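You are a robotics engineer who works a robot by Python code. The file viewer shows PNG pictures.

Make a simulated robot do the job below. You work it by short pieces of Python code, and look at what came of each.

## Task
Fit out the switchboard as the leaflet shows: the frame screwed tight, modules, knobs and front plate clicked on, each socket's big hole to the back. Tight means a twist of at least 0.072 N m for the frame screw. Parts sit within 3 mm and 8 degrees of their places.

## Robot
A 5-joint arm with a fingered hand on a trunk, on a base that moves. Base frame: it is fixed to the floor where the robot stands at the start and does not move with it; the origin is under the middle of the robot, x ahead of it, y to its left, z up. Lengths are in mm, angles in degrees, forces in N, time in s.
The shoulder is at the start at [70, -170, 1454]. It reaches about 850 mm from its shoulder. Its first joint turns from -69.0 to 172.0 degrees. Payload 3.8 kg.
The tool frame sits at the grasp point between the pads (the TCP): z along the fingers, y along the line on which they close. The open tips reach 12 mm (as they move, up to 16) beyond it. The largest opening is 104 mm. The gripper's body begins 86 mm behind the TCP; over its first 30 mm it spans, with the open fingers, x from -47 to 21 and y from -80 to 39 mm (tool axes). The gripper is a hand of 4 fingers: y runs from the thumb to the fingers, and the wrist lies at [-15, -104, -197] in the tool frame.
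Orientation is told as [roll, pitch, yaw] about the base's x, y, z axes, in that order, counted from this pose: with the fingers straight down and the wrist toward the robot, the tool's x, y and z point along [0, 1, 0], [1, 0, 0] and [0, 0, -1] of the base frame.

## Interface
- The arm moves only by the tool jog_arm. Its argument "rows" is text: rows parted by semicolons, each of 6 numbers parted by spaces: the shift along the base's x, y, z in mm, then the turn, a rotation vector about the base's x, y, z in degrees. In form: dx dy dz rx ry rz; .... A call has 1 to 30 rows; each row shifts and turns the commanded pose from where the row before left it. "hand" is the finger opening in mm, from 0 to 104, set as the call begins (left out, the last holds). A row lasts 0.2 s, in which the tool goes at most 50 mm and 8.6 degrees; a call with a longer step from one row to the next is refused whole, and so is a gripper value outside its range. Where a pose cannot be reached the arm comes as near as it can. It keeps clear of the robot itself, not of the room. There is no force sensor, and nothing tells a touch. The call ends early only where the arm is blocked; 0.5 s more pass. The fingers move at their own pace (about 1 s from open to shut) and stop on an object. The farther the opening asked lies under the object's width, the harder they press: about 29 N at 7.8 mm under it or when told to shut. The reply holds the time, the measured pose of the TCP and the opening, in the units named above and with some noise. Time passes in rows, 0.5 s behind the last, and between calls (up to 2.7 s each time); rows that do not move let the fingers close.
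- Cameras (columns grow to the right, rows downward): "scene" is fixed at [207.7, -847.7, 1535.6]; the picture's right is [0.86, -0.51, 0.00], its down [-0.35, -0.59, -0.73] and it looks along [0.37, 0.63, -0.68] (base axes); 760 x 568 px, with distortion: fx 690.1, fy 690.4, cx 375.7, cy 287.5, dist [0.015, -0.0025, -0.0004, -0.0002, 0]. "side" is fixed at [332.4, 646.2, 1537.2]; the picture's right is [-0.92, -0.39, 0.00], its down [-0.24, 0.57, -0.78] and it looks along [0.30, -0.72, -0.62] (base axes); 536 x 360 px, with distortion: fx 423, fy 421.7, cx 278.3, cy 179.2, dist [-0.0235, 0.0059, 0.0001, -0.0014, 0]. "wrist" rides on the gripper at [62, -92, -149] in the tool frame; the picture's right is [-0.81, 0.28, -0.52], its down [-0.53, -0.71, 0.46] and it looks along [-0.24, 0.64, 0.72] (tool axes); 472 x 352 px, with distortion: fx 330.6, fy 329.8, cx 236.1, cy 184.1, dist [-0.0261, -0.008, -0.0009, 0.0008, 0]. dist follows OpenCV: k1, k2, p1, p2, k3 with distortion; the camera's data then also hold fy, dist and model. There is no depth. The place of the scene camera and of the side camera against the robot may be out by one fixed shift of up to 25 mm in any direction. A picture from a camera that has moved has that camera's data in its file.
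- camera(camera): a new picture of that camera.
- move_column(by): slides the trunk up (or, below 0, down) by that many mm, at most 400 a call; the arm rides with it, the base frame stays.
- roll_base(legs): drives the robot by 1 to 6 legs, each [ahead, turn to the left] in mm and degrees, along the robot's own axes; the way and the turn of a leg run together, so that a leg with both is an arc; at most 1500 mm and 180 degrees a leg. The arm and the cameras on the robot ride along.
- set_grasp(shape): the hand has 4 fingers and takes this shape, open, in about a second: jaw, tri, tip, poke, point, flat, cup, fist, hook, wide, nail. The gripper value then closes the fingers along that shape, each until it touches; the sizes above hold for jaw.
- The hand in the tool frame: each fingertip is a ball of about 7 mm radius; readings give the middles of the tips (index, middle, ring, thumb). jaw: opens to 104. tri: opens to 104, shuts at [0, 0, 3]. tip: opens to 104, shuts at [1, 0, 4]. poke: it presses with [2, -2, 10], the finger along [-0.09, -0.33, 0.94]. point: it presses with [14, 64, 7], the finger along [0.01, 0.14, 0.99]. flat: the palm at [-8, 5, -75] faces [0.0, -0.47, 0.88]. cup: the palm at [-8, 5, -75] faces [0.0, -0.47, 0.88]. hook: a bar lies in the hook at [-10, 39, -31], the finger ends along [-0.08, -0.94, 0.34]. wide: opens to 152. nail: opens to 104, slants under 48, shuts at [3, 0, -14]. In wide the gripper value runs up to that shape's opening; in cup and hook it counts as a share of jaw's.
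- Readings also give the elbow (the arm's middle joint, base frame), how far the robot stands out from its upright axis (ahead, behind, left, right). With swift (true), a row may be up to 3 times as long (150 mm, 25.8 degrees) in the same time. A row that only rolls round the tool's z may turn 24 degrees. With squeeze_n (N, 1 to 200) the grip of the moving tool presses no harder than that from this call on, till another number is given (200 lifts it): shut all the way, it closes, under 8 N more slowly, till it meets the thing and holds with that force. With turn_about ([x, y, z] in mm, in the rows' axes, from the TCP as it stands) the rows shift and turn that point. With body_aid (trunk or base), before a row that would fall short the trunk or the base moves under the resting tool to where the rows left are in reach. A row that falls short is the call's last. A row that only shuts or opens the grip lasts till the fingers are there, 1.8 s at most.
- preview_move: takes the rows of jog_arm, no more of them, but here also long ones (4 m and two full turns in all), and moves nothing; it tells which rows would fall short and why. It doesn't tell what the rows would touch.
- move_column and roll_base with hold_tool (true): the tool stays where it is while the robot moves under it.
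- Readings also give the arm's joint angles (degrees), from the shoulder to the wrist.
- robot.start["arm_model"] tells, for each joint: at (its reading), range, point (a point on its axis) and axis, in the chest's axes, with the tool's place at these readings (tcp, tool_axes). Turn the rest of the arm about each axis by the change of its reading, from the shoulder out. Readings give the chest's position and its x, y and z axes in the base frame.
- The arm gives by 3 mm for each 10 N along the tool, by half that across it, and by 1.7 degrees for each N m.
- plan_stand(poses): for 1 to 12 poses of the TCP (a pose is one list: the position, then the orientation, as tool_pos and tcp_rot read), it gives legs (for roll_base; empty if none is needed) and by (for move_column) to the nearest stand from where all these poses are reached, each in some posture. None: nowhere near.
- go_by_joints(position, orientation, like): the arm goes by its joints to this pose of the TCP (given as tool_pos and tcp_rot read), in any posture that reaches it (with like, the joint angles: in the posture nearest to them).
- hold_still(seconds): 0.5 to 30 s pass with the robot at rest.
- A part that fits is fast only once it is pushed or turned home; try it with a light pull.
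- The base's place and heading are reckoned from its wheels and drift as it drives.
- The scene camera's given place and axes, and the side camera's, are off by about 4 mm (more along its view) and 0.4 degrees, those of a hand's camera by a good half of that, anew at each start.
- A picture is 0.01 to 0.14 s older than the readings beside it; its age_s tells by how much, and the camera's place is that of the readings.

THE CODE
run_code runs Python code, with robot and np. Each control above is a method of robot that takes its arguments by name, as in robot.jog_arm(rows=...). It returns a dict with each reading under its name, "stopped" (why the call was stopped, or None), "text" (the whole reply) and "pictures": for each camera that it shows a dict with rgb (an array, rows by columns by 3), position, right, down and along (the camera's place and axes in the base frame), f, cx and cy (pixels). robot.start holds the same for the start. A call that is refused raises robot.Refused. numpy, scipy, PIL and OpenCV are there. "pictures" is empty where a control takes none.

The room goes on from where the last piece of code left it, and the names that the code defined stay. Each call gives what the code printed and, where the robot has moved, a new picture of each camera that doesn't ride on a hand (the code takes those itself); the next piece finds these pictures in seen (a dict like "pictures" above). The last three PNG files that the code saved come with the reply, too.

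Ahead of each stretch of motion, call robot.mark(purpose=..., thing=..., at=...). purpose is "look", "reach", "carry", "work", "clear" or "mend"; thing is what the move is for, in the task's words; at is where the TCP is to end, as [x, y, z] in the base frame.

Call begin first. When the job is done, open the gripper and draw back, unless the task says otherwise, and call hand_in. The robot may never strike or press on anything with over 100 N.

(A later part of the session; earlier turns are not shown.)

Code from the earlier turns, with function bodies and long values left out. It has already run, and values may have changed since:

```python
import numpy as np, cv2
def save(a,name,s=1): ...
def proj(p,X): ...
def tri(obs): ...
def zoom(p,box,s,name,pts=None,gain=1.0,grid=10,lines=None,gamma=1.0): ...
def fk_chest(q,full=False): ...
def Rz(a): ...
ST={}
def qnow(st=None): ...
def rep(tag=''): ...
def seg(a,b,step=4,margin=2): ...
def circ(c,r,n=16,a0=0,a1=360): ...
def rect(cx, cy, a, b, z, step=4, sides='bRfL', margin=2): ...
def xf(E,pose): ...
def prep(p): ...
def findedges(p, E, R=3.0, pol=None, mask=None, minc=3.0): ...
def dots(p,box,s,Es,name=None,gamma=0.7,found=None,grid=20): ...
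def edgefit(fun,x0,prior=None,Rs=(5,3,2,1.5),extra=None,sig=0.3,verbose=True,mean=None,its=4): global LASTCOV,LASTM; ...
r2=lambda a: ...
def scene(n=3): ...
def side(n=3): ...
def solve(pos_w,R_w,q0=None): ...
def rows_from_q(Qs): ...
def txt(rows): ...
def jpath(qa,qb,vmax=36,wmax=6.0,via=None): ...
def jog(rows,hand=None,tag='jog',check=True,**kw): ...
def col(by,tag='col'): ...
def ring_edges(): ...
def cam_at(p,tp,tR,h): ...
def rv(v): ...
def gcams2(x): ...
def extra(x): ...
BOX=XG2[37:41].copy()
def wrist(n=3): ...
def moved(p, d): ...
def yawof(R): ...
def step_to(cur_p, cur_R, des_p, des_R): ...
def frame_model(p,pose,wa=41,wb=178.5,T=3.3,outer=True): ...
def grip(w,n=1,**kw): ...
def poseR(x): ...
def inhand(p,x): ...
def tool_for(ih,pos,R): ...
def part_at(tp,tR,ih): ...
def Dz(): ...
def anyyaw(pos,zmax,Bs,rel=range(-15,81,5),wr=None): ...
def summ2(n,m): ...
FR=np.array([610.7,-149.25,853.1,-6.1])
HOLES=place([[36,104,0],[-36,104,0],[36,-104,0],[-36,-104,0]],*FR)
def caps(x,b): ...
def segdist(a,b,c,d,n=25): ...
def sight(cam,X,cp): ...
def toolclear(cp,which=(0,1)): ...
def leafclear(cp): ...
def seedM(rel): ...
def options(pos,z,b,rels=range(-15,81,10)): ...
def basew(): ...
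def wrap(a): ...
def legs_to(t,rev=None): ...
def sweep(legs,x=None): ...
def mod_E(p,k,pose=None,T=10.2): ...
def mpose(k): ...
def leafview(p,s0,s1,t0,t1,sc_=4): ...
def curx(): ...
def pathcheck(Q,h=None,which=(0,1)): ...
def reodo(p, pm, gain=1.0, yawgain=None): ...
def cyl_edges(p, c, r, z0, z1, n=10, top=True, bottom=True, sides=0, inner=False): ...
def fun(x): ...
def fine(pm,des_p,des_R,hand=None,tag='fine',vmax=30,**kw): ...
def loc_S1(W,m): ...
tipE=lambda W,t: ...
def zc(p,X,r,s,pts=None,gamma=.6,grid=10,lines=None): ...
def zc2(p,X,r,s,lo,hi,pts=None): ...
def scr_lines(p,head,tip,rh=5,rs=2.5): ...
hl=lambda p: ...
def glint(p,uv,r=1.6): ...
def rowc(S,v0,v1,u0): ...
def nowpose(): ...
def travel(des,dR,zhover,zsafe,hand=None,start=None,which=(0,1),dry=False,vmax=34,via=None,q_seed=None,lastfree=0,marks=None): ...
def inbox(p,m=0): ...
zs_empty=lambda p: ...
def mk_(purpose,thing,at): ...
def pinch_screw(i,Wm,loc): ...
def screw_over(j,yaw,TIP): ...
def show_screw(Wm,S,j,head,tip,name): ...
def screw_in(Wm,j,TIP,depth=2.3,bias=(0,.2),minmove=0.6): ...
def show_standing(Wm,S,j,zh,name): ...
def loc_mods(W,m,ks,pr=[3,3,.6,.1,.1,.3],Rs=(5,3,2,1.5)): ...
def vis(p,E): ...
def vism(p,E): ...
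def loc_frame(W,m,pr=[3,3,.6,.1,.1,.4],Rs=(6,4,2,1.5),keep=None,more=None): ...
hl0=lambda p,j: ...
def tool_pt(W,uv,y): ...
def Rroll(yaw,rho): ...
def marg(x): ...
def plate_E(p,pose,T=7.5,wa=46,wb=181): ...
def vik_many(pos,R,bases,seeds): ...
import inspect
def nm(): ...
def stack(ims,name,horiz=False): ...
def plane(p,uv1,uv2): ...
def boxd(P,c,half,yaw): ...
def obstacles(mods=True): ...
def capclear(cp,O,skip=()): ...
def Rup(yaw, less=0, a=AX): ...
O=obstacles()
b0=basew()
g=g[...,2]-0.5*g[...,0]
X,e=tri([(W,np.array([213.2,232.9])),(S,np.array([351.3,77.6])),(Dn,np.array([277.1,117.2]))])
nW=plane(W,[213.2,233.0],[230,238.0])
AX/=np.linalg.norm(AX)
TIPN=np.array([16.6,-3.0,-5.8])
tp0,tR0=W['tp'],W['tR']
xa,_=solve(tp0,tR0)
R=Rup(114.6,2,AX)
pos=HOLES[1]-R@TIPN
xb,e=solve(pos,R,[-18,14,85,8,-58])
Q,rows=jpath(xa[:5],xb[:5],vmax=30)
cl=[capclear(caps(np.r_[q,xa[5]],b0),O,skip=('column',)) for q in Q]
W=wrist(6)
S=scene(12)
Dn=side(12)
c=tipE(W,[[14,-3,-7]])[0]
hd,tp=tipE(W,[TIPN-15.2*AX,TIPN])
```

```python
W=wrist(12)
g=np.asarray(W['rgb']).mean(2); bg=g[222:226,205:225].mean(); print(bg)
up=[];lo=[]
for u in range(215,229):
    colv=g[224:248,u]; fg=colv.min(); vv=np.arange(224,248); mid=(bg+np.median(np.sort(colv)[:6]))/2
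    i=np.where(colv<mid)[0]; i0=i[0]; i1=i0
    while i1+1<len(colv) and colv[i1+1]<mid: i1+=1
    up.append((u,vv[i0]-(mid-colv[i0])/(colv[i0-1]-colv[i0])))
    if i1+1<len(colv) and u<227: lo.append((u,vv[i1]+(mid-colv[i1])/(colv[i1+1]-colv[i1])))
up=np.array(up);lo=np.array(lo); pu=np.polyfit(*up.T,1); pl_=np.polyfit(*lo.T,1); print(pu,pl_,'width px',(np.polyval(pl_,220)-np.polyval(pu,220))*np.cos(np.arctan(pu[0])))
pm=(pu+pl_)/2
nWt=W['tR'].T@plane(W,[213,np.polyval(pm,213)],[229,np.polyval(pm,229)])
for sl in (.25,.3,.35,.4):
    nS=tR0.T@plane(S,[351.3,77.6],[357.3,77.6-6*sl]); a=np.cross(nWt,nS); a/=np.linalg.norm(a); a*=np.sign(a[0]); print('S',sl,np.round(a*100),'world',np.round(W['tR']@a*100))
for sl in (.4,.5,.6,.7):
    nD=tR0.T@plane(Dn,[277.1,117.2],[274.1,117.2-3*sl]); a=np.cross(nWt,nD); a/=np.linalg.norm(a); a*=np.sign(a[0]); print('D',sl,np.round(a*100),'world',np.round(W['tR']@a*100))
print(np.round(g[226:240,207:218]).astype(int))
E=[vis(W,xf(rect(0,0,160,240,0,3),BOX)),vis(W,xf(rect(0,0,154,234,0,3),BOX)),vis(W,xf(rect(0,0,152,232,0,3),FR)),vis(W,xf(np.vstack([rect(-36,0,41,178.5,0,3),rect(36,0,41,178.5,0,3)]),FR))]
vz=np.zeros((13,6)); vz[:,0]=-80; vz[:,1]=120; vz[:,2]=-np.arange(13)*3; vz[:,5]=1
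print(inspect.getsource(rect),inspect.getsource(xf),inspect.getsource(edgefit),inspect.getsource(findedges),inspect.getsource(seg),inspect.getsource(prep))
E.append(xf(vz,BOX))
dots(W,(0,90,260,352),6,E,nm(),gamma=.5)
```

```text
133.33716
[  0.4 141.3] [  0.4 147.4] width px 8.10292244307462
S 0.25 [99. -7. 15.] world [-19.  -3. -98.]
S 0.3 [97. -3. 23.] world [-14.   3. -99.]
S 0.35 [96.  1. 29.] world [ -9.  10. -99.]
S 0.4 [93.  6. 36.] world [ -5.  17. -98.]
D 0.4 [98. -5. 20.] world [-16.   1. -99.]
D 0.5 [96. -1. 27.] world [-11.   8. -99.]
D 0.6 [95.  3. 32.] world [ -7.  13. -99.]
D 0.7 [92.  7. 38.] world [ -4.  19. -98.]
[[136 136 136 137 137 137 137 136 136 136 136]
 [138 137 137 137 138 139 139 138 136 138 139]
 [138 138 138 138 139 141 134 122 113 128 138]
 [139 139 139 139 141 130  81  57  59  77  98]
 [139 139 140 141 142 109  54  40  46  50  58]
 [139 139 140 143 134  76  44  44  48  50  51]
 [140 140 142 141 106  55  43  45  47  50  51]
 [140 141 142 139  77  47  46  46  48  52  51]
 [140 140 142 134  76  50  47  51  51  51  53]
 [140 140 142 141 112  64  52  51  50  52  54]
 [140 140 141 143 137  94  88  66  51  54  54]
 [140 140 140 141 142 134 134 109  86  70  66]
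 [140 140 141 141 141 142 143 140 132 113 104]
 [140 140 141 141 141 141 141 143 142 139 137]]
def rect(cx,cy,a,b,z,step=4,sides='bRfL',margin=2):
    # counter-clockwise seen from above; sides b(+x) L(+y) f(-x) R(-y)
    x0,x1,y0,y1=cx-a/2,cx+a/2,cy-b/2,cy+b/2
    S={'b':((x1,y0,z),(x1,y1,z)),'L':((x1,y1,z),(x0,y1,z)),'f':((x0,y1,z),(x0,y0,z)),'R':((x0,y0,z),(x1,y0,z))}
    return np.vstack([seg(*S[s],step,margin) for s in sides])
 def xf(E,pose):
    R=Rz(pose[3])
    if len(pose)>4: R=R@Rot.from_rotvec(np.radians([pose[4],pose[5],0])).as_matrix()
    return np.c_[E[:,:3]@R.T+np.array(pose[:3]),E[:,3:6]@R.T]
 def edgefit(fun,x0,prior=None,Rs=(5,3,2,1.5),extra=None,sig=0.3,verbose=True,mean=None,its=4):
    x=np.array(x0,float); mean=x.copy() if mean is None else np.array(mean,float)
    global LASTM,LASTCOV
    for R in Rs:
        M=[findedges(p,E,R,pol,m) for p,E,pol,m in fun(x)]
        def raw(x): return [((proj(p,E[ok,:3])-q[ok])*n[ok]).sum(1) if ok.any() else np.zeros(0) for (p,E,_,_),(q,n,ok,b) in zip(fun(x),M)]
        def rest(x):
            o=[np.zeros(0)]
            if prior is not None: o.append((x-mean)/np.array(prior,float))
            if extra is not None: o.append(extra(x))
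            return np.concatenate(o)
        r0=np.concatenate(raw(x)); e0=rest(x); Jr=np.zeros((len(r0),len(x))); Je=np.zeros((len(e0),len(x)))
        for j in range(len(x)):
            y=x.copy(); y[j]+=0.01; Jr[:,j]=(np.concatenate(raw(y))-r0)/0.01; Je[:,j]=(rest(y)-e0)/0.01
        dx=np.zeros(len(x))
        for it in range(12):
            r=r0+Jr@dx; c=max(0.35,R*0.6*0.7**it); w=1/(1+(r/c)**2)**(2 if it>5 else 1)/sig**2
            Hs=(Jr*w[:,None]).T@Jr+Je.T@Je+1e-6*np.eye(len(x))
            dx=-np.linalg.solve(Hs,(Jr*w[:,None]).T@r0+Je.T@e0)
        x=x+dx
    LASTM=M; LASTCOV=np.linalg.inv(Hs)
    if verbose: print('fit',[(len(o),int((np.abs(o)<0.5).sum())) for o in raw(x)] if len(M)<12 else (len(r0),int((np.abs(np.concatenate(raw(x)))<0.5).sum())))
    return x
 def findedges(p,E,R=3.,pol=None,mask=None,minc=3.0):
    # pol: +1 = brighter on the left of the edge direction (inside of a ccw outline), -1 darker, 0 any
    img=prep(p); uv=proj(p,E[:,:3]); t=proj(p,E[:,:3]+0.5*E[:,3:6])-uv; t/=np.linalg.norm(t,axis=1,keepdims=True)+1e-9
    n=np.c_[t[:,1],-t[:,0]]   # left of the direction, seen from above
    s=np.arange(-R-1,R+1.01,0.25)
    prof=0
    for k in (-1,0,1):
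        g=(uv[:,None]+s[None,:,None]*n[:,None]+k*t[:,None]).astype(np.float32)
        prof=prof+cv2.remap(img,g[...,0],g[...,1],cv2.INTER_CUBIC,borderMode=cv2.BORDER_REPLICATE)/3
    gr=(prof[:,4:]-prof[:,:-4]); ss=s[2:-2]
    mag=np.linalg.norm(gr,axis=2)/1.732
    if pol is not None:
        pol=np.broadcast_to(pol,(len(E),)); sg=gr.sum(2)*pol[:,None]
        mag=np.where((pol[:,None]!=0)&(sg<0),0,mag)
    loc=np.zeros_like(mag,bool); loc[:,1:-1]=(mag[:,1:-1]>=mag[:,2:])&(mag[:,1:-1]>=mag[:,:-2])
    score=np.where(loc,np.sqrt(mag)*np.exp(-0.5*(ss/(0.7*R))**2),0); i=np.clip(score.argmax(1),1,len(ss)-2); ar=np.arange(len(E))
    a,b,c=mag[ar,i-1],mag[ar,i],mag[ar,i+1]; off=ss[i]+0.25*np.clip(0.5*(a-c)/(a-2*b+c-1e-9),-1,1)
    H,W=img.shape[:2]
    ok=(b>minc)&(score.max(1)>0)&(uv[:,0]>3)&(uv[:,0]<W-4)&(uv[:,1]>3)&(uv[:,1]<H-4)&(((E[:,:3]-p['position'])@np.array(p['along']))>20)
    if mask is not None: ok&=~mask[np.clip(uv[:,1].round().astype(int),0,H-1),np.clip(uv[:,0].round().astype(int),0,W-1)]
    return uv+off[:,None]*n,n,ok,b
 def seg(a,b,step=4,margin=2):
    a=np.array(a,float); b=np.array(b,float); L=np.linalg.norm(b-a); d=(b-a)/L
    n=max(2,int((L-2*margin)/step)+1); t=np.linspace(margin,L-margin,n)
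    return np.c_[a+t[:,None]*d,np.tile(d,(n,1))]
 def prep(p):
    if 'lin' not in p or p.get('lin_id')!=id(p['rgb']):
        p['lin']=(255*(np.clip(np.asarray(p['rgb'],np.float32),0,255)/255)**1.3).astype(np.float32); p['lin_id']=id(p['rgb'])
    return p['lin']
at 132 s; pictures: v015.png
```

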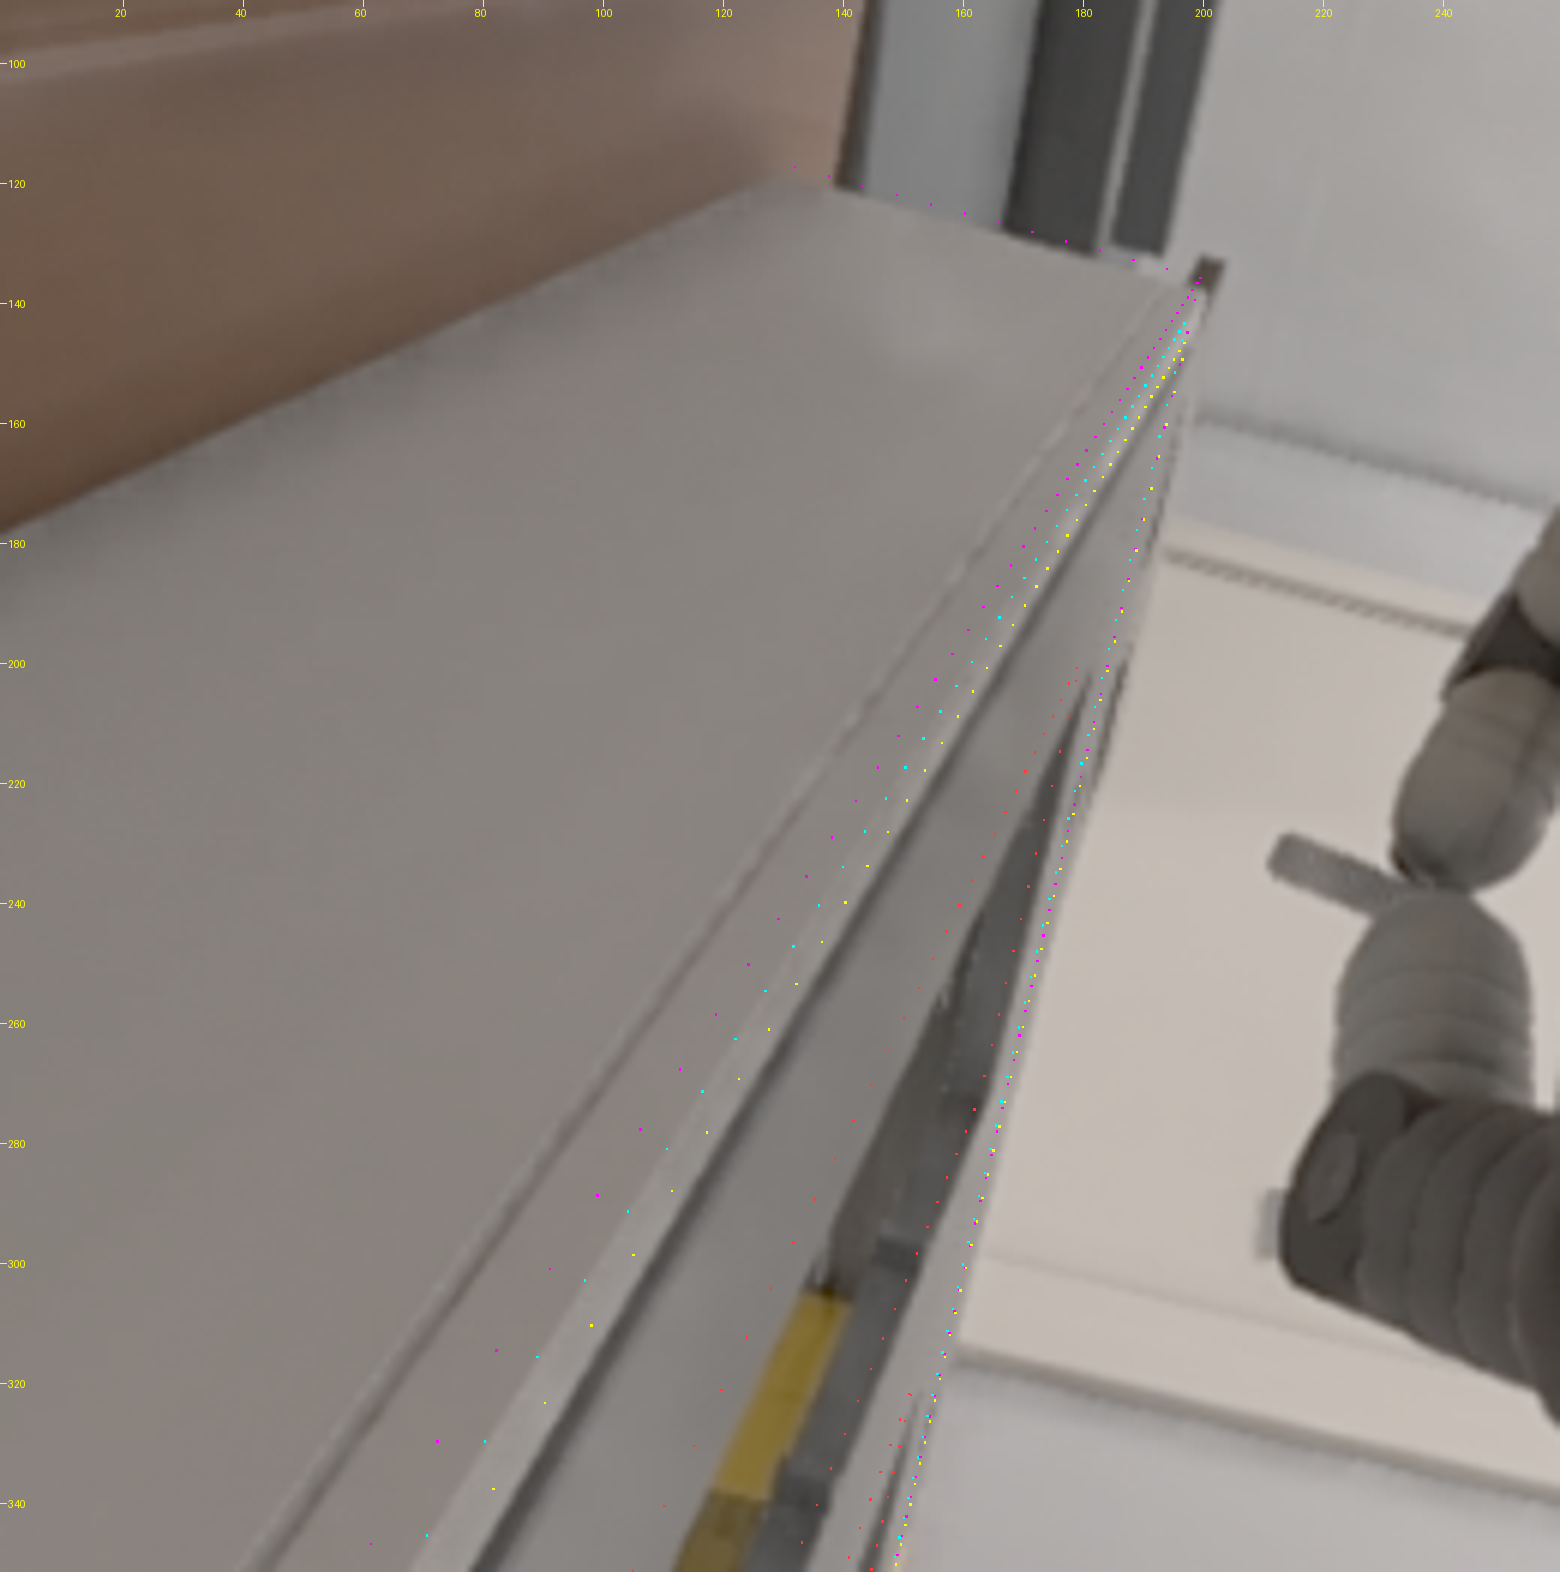

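```python
def graze_E():
    L=[(xf(seg((-80,120,0),(-80,-10,0),2),BOX),1),(xf(seg((-76,116,0),(-76,-10,0),2),FR),1),(xf(seg((-56.5,89,0),(-56.5,10,0),2),FR),-1),
       (xf(seg((-15.5,89.25,0),(-56.5,89.25,0),2),FR),-1),(xf(seg((-15.5,50,0),(-15.5,89.25,0),2),FR),-1),(xf(seg((40,116,0),(-60,116,0),3),FR),-1),
       (xf(seg((-80,120,-35),(-80,120,-9),1.5),BOX),0),(xf(seg((-80,115,-37.6),(-80,20,-37.6),3),BOX),1)]
    return L
GL=graze_E()
Wi=moved(W,np.array([0,0,-1.3,0,0,0.]))
dots(Wi,(0,90,260,352),5,[vis(Wi,e) for e,_ in GL],nm(),gamma=.5)
d=edgefit(lambda d:[(moved(W,d),vis(Wi,e),q,None) for e,q in GL],np.array([0,0,-1.3,0,0,0.]),[3,3,3,.15,.15,.3],Rs=(4,3,2,1.5),mean=np.zeros(6)); Wm=moved(W,d); print(r2(d),r2(np.sqrt(np.diag(LASTCOV))))
dots(Wm,(0,90,260,352),5,[vis(Wm,e) for e,_ in GL],nm(),gamma=.5)
hd,tp=tipE(Wm,[TIPN-15.2*AX,TIPN]); print(tp-HOLES[1])
stack([zc(Wm,HOLES[1],20,20,None,gamma=.5,grid=5),zc(Wm,HOLES[1],20,20,None,lines=[proj(Wm,circ(HOLES[1],3,24)[:,:3])],gamma=.5,grid=5)],nm(),True)
```

```text
fit [(64, 28), (62, 61), (38, 33), (19, 18), (18, 18), (31, 21), (15, 15), (29, 29)]
[-0.4, 1.62, -0.93, -0.0, -0.01, -0.11] [0.11, 0.35, 0.03, 0.03, 0.02, 0.08]
[-0.2  2.3 18.1]
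at 132 s; pictures: v016.png, v017.png, v018.png
```

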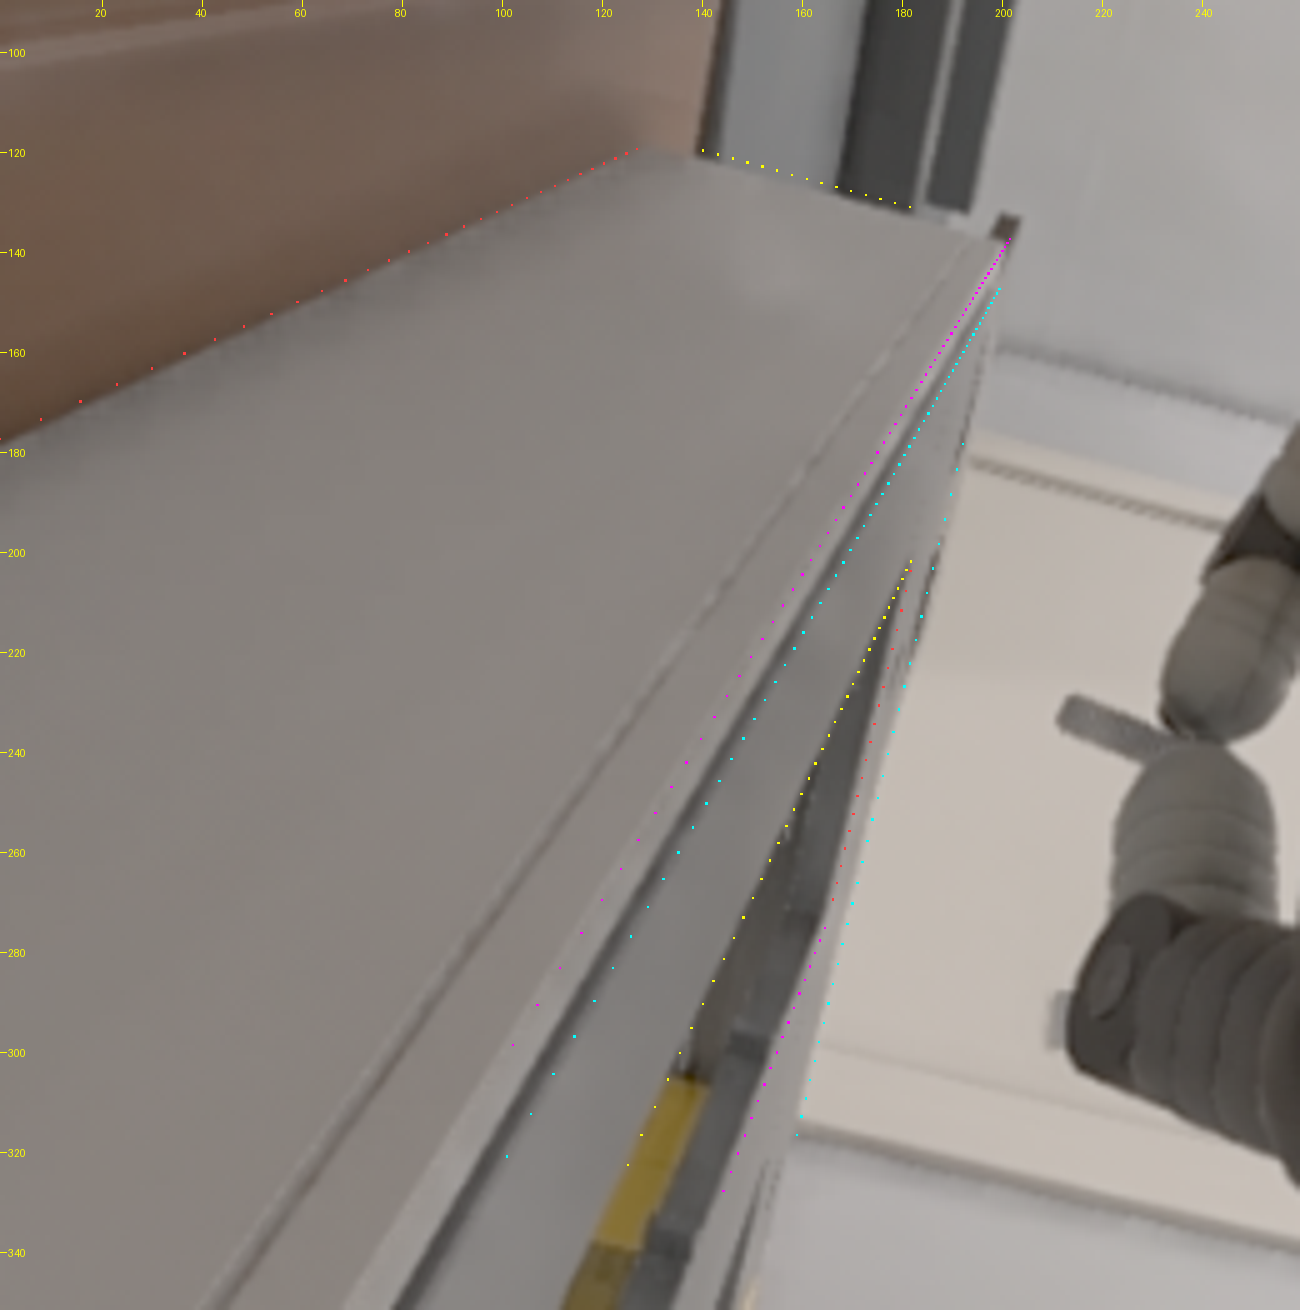

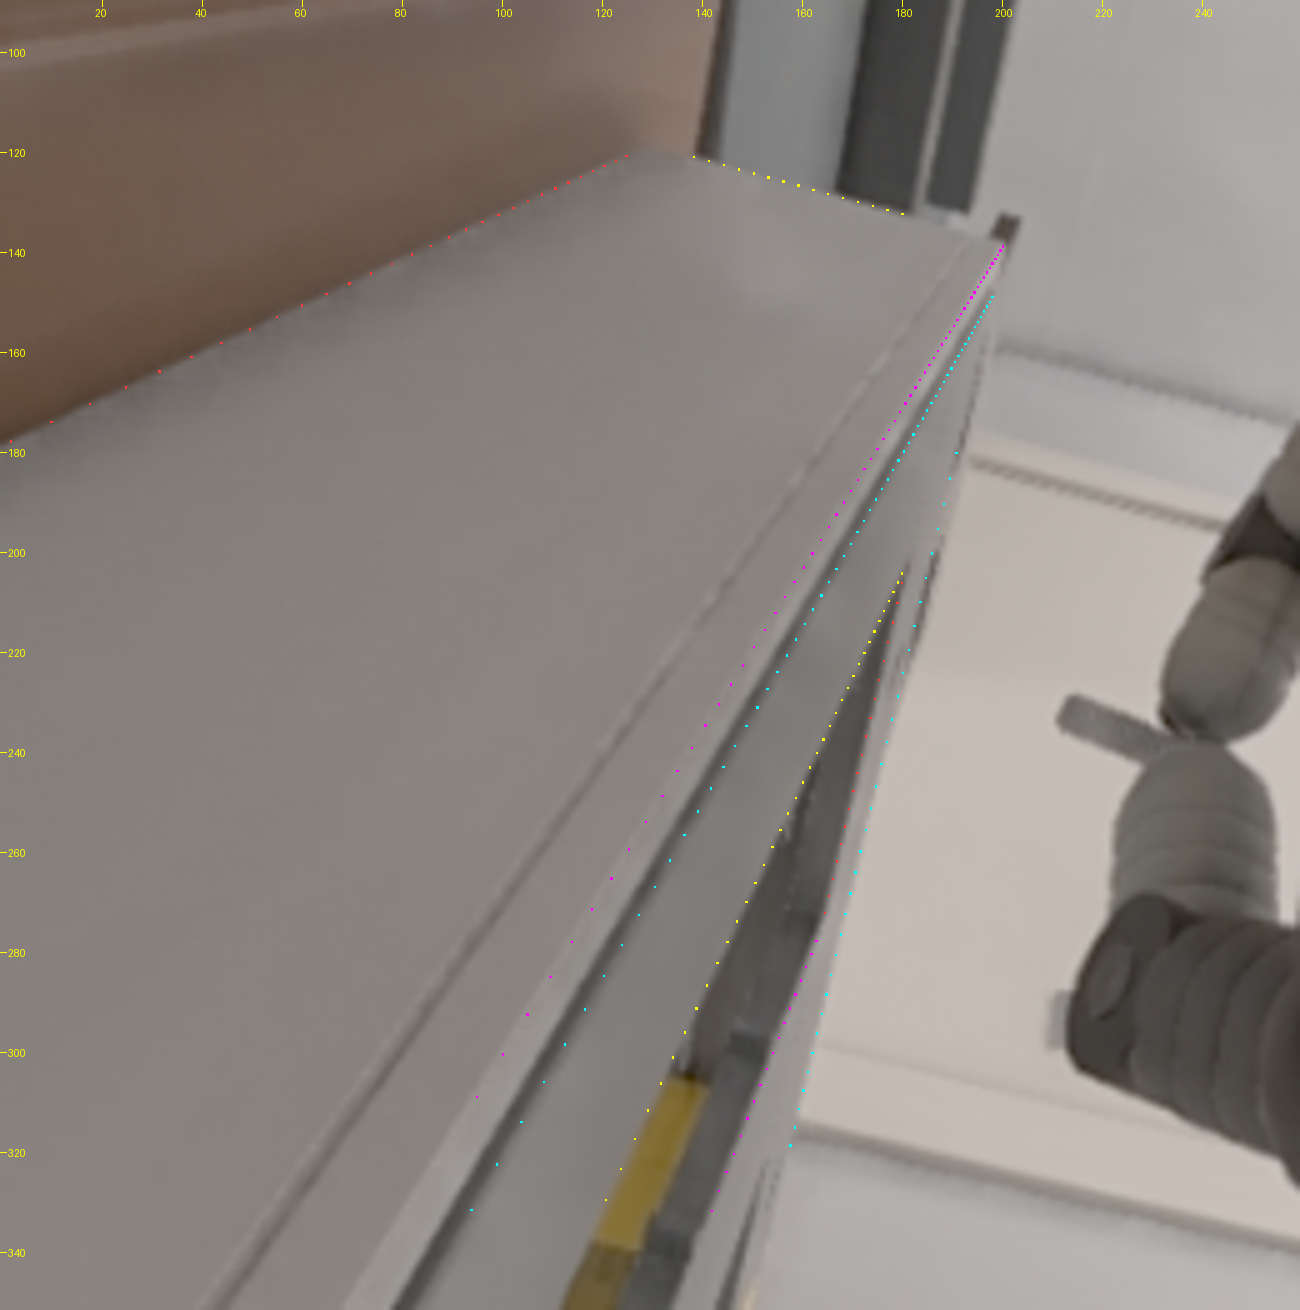

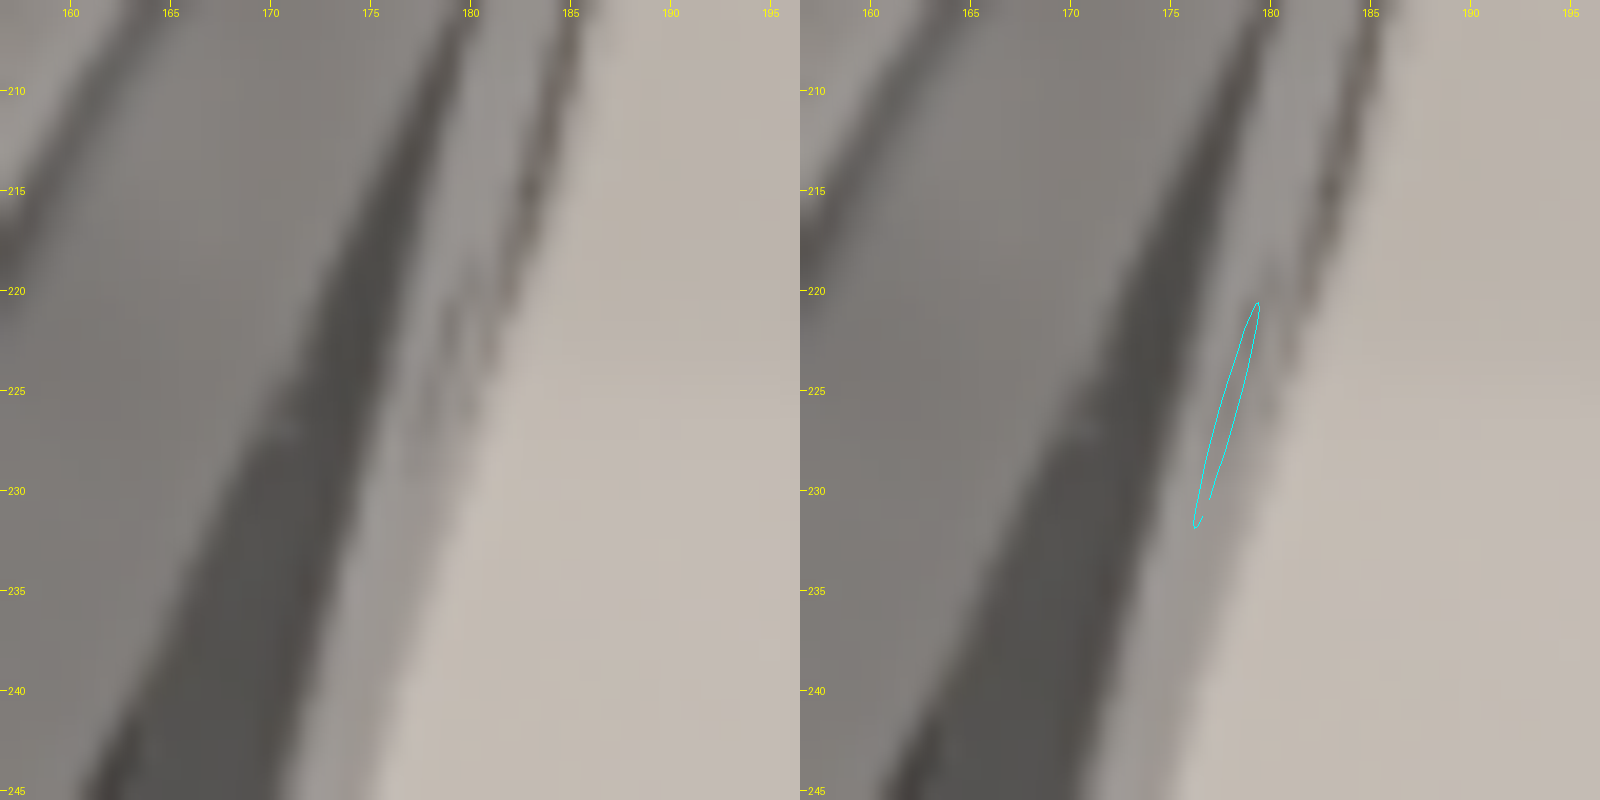

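```python
Dn=side(40); W=wrist(20)
g=np.asarray(Dn['rgb']); print('cols 293..303, rows 197..212'); print(np.round(g[197:213,293:304].mean(2)).astype(int)); print(np.round((g[...,0]-g[...,2])[204:213,293:304]).astype(int))
g=np.asarray(W['rgb']).mean(2); print('cols 174..184 rows 214..235'); print(np.round(g[214:236,174:185]).astype(int))
hd,tp=tipE(W,[TIPN-15.2*AX,TIPN])
print('side proj hole',proj(Dn,HOLES[1]),'tip',proj(Dn,tp),'head',proj(Dn,hd),'hole0',proj(Dn,HOLES[0]))
stack([zc2(Dn,HOLES[1]+[0,0,12],12,36,25,80),zc2(Dn,HOLES[0],12,36,25,80,[HOLES[0]])],nm(),True)
```

```text
cols 293..303, rows 197..212
[[52 50 49 50 63 74 59 49 42 27 21]
 [52 51 50 50 72 76 64 66 67 45 24]
 [53 52 48 41 52 70 63 52 47 40 24]
 [54 51 42 38 49 61 38 28 29 26 23]
 [54 48 38 37 45 43 22 25 39 34 32]
 [49 36 35 39 52 50 24 21 29 48 49]
 [52 47 43 43 58 68 31 23 40 76 75]
 [54 53 52 49 53 56 30 23 41 80 80]
 [54 53 52 50 48 45 30 21 30 75 76]
 [55 54 53 53 49 47 33 22 27 66 73]
 [56 56 56 54 49 48 41 30 27 50 66]
 [59 58 58 57 49 41 43 48 42 43 48]
 [60 59 59 59 59 49 39 52 50 48 44]
 [58 59 58 59 60 56 52 53 51 50 47]
 [58 58 57 59 55 53 55 53 52 51 49]
 [82 80 63 58 54 53 53 51 50 50 50]]
[[ 3  3  3  3  4  4  5  5  6  7  8]
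 [ 3  3  3  2  3  3  4  4  6  7  8]
 [ 3  3  3  2  2  3  3  4  5  6  7]
 [ 3  3  3  3  4  4  4  4  4  5  6]
 [ 3  3  4  5  7  8  6  4  3  4  4]
 [ 3  3  4  6 10 11  7  4  2  2  3]
 [ 4  4  4  6  9  9  6  3  2  2  2]
 [ 5  5  4  5  5  5  4  3  2  2  2]
 [ 7  6  6  5  5  4  3  2  2  2  2]]
cols 174..184 rows 214..235
[[ 66  55  31  23  42  79  86  86  82  51  63]
 [ 64  41  24  26  52  81  86  85  72  41  73]
 [ 57  30  23  29  62  83  86  86  69  50  90]
 [ 44  26  23  33  68  84  86  85  63  55  99]
 [ 32  23  24  40  74  84  81  82  59  71 111]
 [ 25  23  25  49  80  84  72  77  62  93 120]
 [ 23  23  27  57  84  78  69  73  65 107 123]
 [ 23  22  32  65  83  64  76  75  81 118 128]
 [ 23  22  36  70  82  61  83  77 107 125 131]
 [ 22  23  46  80  79  65  86  79 115 128 132]
 [ 22  24  50  80  74  74  88  91 120 133 134]
 [ 22  28  57  79  69  82  86 112 131 136 135]
 [ 23  37  72  80  69  85  84 117 135 137 136]
 [ 23  43  81  77  74  89  98 123 138 138 137]
 [ 26  52  88  80  81  95 111 135 140 138 138]
 [ 30  64  88  80  84  97 115 138 140 138 138]
 [ 35  79  90  87  90 104 124 139 139 139 139]
 [ 39  85  90  88  90 108 135 141 139 139 139]
 [ 49  88  91  89  93 113 138 140 139 139 139]
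 [ 66  90  90  90 100 126 140 139 139 139 139]
 [ 81  90  90  90 105 133 140 139 139 139 139]
 [ 87  91  90  93 112 136 140 139 139 139 139]]
side proj hole [[298.2 208.4]] tip [[298.2 202.5]] head [[298.2 197.5]] hole0 [[271.4 198.6]]
at 132 s; pictures: v019.png
```

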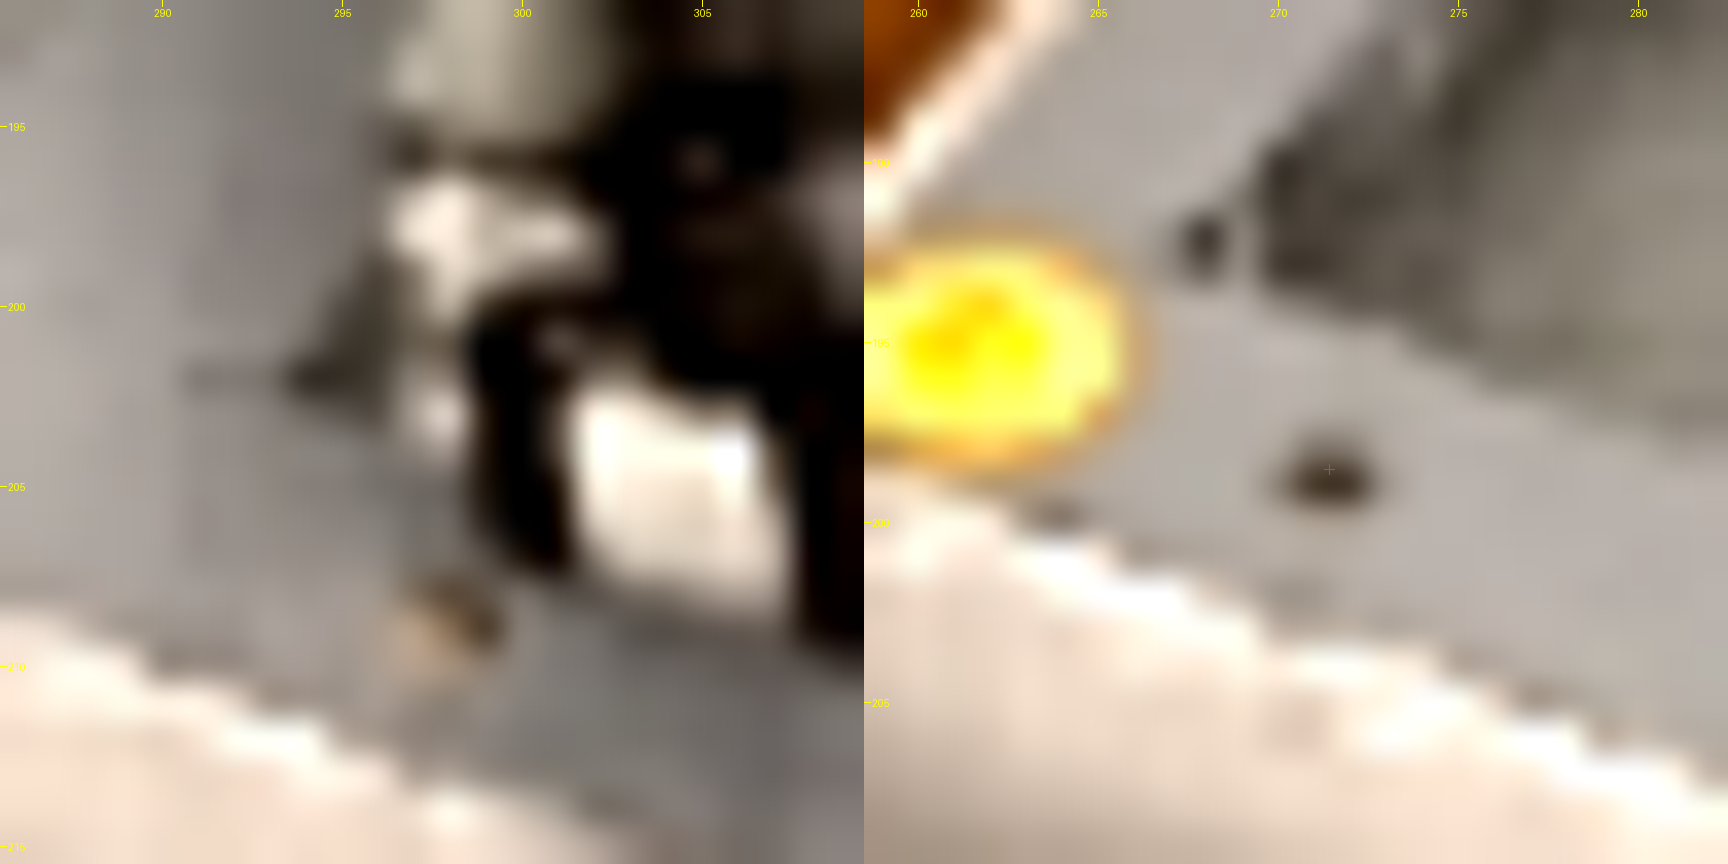

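```python
def nudge_rows(dxy,TIP,wrot=60.,wz=0.3):
    q=qnow(); b=basew(); p,R,pts,axs=fk_chest(q,True); t=p+R@np.array(TIP,float); Rb=Rz(b[2])
    Jv=np.array([Rb@np.cross(axs[i],t-pts[i]) for i in range(5)]).T*np.pi/180; Jw=np.array([Rb@axs[i] for i in range(5)]).T*np.pi/180
    A=np.vstack([30*Jv[:2],wz*Jv[2:],wrot*Jw,1.0*np.eye(5)]); y=np.r_[30*np.array(dxy,float),np.zeros(9)]
    dq=np.linalg.lstsq(A,y,rcond=None)[0]; return rows_from_q(np.array([q,q+dq])),dq,Jv@dq
rows,dq,dt=nudge_rows([-0.25,-0.75],TIPN); print(r2(rows),r2(dq),r2(dt)); print(txt(rows))
def holestreak(W,Wm,j):
    u0,v0=proj(Wm,HOLES[j])[0]; g=np.asarray(W['rgb']).mean(2); print('model',u0,v0); 
    for v in range(int(v0)-10,int(v0)+9):
        u=int(round(u0-(v-v0)*0.27)); print(v,u-2,np.round(g[v,u-2:u+4]).astype(int))
def graze_fit(W,z0=-1.0,pr=[3,.7,3,.1,.1,.15]):
    Wi=moved(W,np.array([0,0,z0,0,0,0.]))
    d=edgefit(lambda d:[(moved(W,d),vis(Wi,e),q,None) for e,q in GL],np.array([0,0,z0,0,0,0.]),pr,Rs=(4,3,2,1.5),mean=np.zeros(6)); Wm=moved(W,d); print(r2(d),r2(np.sqrt(np.diag(LASTCOV))),'tip-hole',r2(tipE(Wm,[TIPN])[0]-HOLES[1]),'odo',r2(tipE(W,[TIPN])[0]-HOLES[1])); return Wm
Wm0=graze_fit(W)
jog(rows); rep('nudge')
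W=wrist(20); Wm=graze_fit(W); holestreak(W,Wm,1)
Dn=side(30); g=np.asarray(Dn['rgb']); print(np.round(g[197:213,293:304].mean(2)).astype(int))
```

```text
[[-0.25, -0.74, -0.19, -0.04, 0.0, 0.03]] [-0.1, 0.04, 0.02, 0.04, 0.01] [-0.25, -0.75, -0.18]
-0.248 -0.737 -0.185 -0.037 0.004 0.029
fit [(62, 27), (62, 62), (38, 35), (19, 18), (18, 17), (31, 21), (15, 15), (30, 30)]
[-0.56, 1.03, -0.9, 0.02, -0.01, -0.02] [0.1, 0.32, 0.03, 0.03, 0.02, 0.07] tip-hole [-0.38, 1.7, 18.15] odo [0.18, 0.66, 19.05]
nudge t 132.3 tcp [593.0, -28.4, 886.6] [-70.6, -6.6, 115.0] gap 2.3 q [-21.1  18.   75.5  24.9 -55.8] h 1449.1 base [ 113.2 -234.9   61.5] model err [1.8 0.3 0.9] [0.02, 0.1, 0.02] 
fit [(62, 26), (62, 61), (38, 32), (19, 18), (18, 18), (31, 21), (14, 14), (30, 30)]
[-0.58, 1.19, -0.76, 0.14, 0.07, -0.05] [0.11, 0.33, 0.03, 0.03, 0.02, 0.07] tip-hole [-0.26, 1.14, 18.38] odo [0.34, -0.1, 19.13]
model 177.87079683803591 224.78425140004447
214 179 [84 88 87 74 39 65]
215 179 [87 89 88 72 39 76]
216 178 [74 89 90 87 62 45]
217 178 [80 89 86 86 60 68]
218 178 [88 88 75 79 53 79]
219 177 [65 90 86 79 77 61]
220 177 [72 89 75 86 73 68]
221 177 [84 89 68 87 64 82]
222 177 [ 87  82  70  88  71 109]
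223 176 [59 84 64 77 83 77]
224 176 [66 80 59 79 74 89]
225 176 [ 74  76  67  83  72 107]
226 176 [ 79  73  75  86  89 115]
227 175 [ 54  79  74  80  86 102]
228 175 [ 72  83  81  84  84 109]
229 175 [ 79  86  87  90  99 113]
230 174 [ 45  84  87  88  91 104]
231 174 [ 63  87  88  89  95 111]
232 174 [ 78  89  88  89  98 119]
[[51 50 49 51 67 74 60 53 47 31 22]
 [52 51 49 50 67 72 67 67 65 49 25]
 [52 52 48 41 51 70 60 53 38 32 24]
 [53 51 42 38 45 60 36 28 18 23 27]
 [54 48 38 37 37 35 21 20 18 31 40]
 [48 35 35 38 48 46 24 21 26 53 61]
 [52 47 43 42 53 65 33 23 40 79 80]
 [55 53 53 49 48 50 31 22 41 77 79]
 [55 54 53 50 49 47 31 21 31 73 75]
 [56 55 54 53 49 48 33 22 27 60 71]
 [57 56 56 56 49 48 41 31 27 44 60]
 [59 58 58 57 49 41 43 52 45 44 45]
 [60 60 59 59 59 49 39 53 51 49 45]
 [59 59 58 59 60 58 53 54 52 51 48]
 [59 58 57 59 57 55 56 54 52 51 50]
 [81 79 63 59 55 55 54 52 51 51 50]]
at 132 s; pictures: scene, side
```

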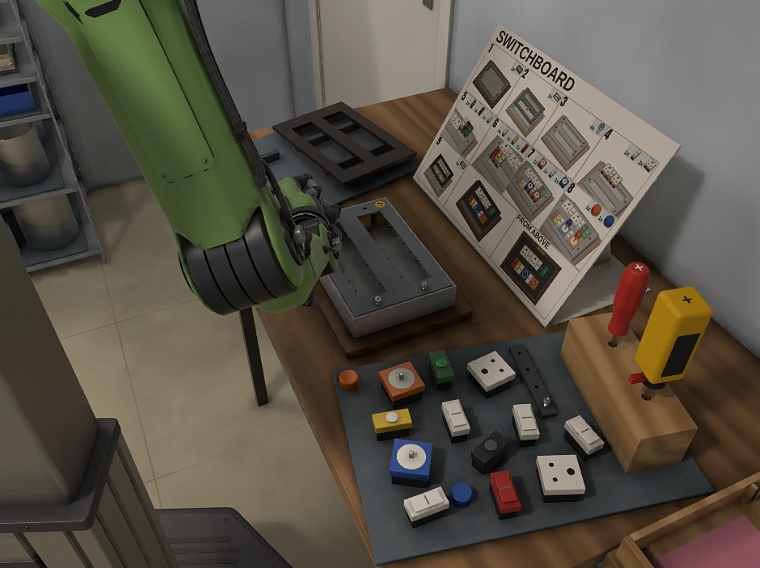

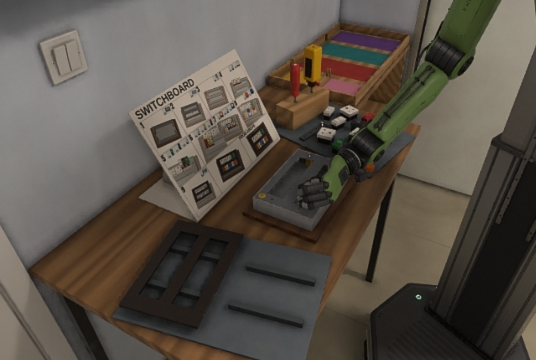

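```python
Wh=W
col(-18.6); rep('mouth'); print(ST['fingertips'],ST['trunk travel left (down, up)'])
W=wrist(10); Dn=side(24)
def cmp_(Ws,box=(200,215,255,260),s=12,gamma=.5): return [zoom(w,box,s,None,gamma=gamma,grid=5) for w in Ws]
stack(cmp_([Wh,W])+[zc2(Dn,HOLES[1]+[0,0,6],10,27,25,80)],nm(),True)
save(W,nm(),2)
```

```text
mouth t 133.2 tcp [591.9, -28.0, 868.7] [-70.7, -6.6, 114.9] gap 2.3 q [-20.8  17.7  74.8  25.4 -56.1] h 1433.8 base [ 113.1 -234.5   61.5] model err [ 1.1 -0.2  0.1] [-0.03, 0.12, 0.02] 
[[4.8, 5.9, -14.1], [-9.0, -4.5, -52.8], [-24.6, -5.8, -60.7], [1.9, -12.8, -15.2]] [-883.0, 57.0]
at 133 s; pictures: scene, side, v020.png, v021.png
```

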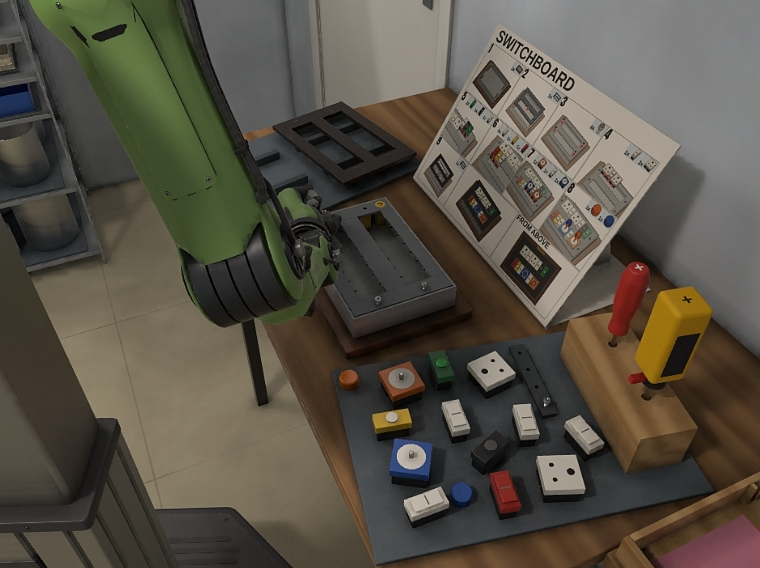

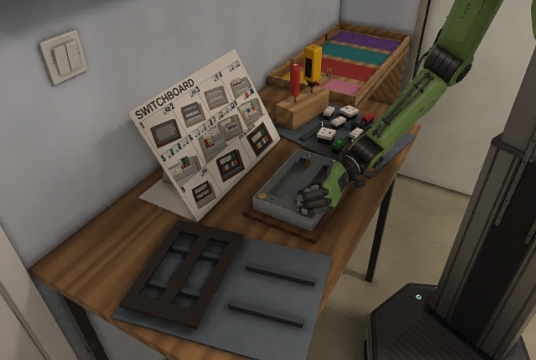

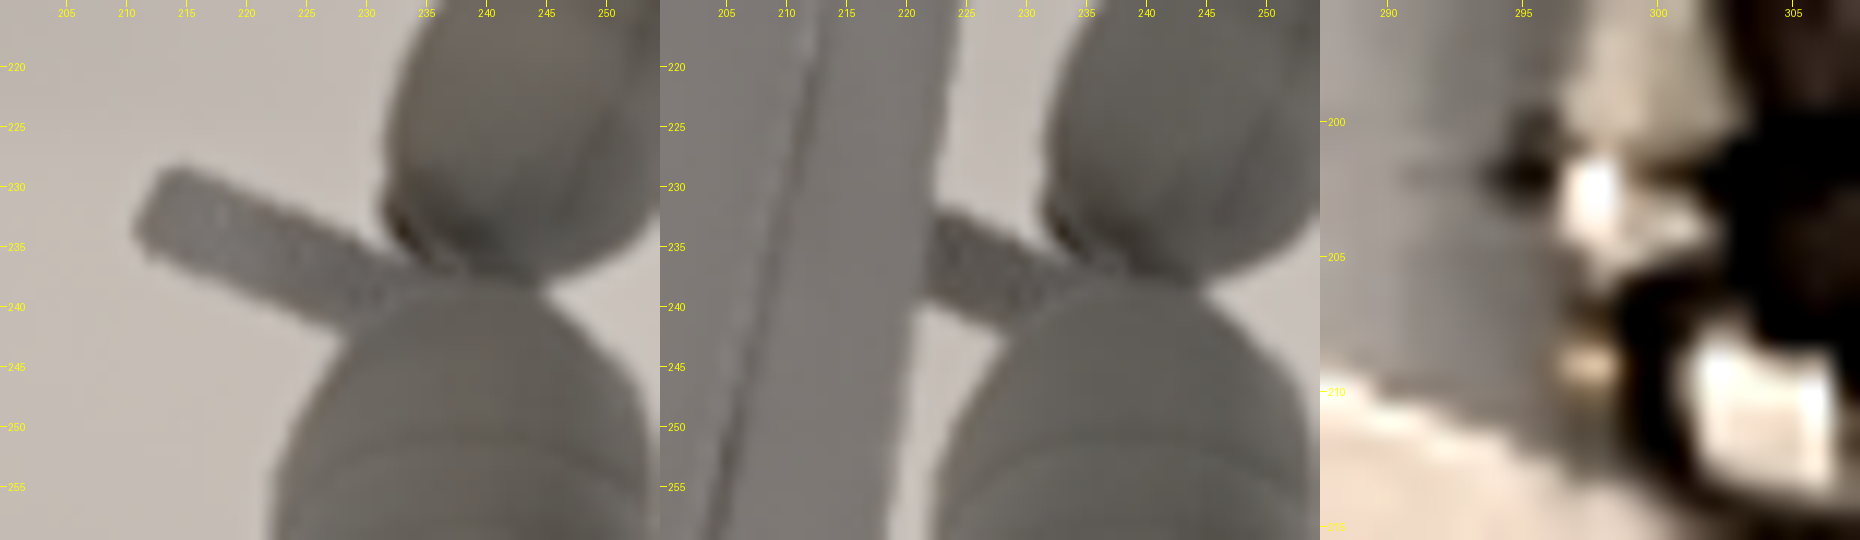

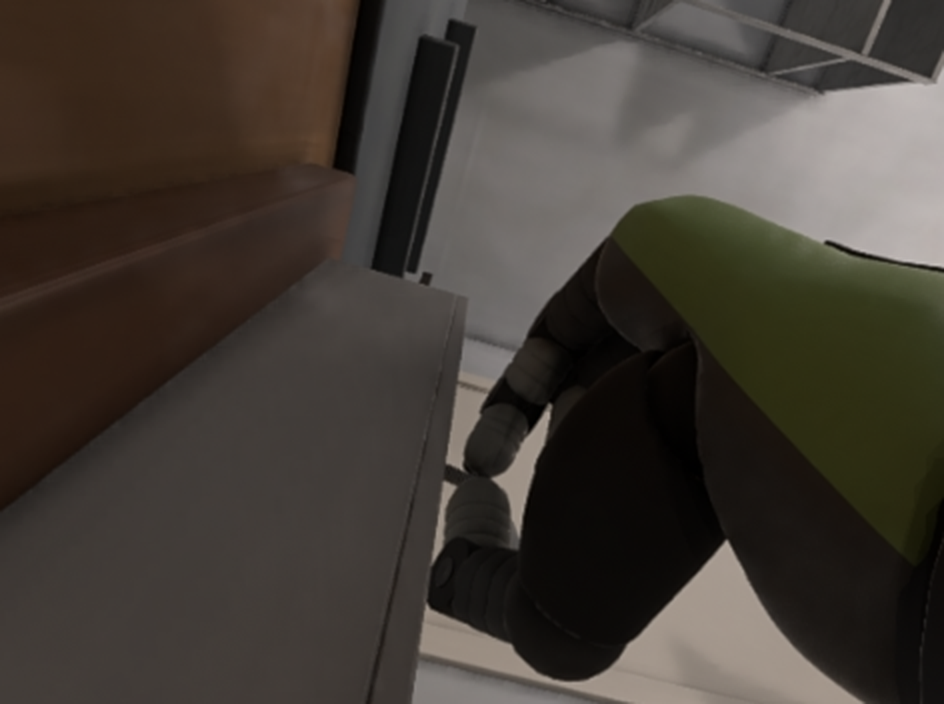

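```python
def low_fit(W,z0=-1.0,pr=[3,.7,3,.1,.1,.1],top=0):
    L=[(xf(seg((-80,120,0),(-80,-10,0),2),BOX),top),GL[6],GL[7]]
    Wi=moved(W,np.array([-.5,1,z0,0,0,0.]))
    d=edgefit(lambda d:[(moved(W,d),vis(Wi,e),q,None) for e,q in L],np.array([-.5,1,z0,0,0,0.]),pr,Rs=(5,3,2,1.5),mean=np.array([-.5,1.1,-.8,0.05,0,-.03])); Wm=moved(W,d); print(r2(d),r2(np.sqrt(np.diag(LASTCOV))),'tip-hole',r2(tipE(Wm,[TIPN])[0]-HOLES[1]),'odo',r2(tipE(W,[TIPN])[0]-HOLES[1])); Wm['E']=[vis(Wm,e) for e,_ in L]; return Wm
_=low_fit(Wh,top=1); Wm=low_fit(W)
dots(Wm,(0,90,260,352),4,Wm['E'],nm(),gamma=.5)
```

```text
fit [(62, 50), (14, 14), (30, 30)]
[-0.71, 1.37, -0.48, 0.08, -0.01, -0.18] [0.18, 0.36, 0.12, 0.04, 0.09, 0.06] tip-hole [-0.39, 1.32, 18.65] odo [0.34, -0.1, 19.13]
fit [(64, 64), (12, 12), (31, 31)]
[-0.05, 1.26, -0.71, 0.2, -0.02, -0.04] [0.12, 0.3, 0.09, 0.02, 0.1, 0.05] tip-hole [-0.85, 2.05, 0.35] odo [-0.8, 0.73, 1.08]
at 133 s; pictures: v022.png
```

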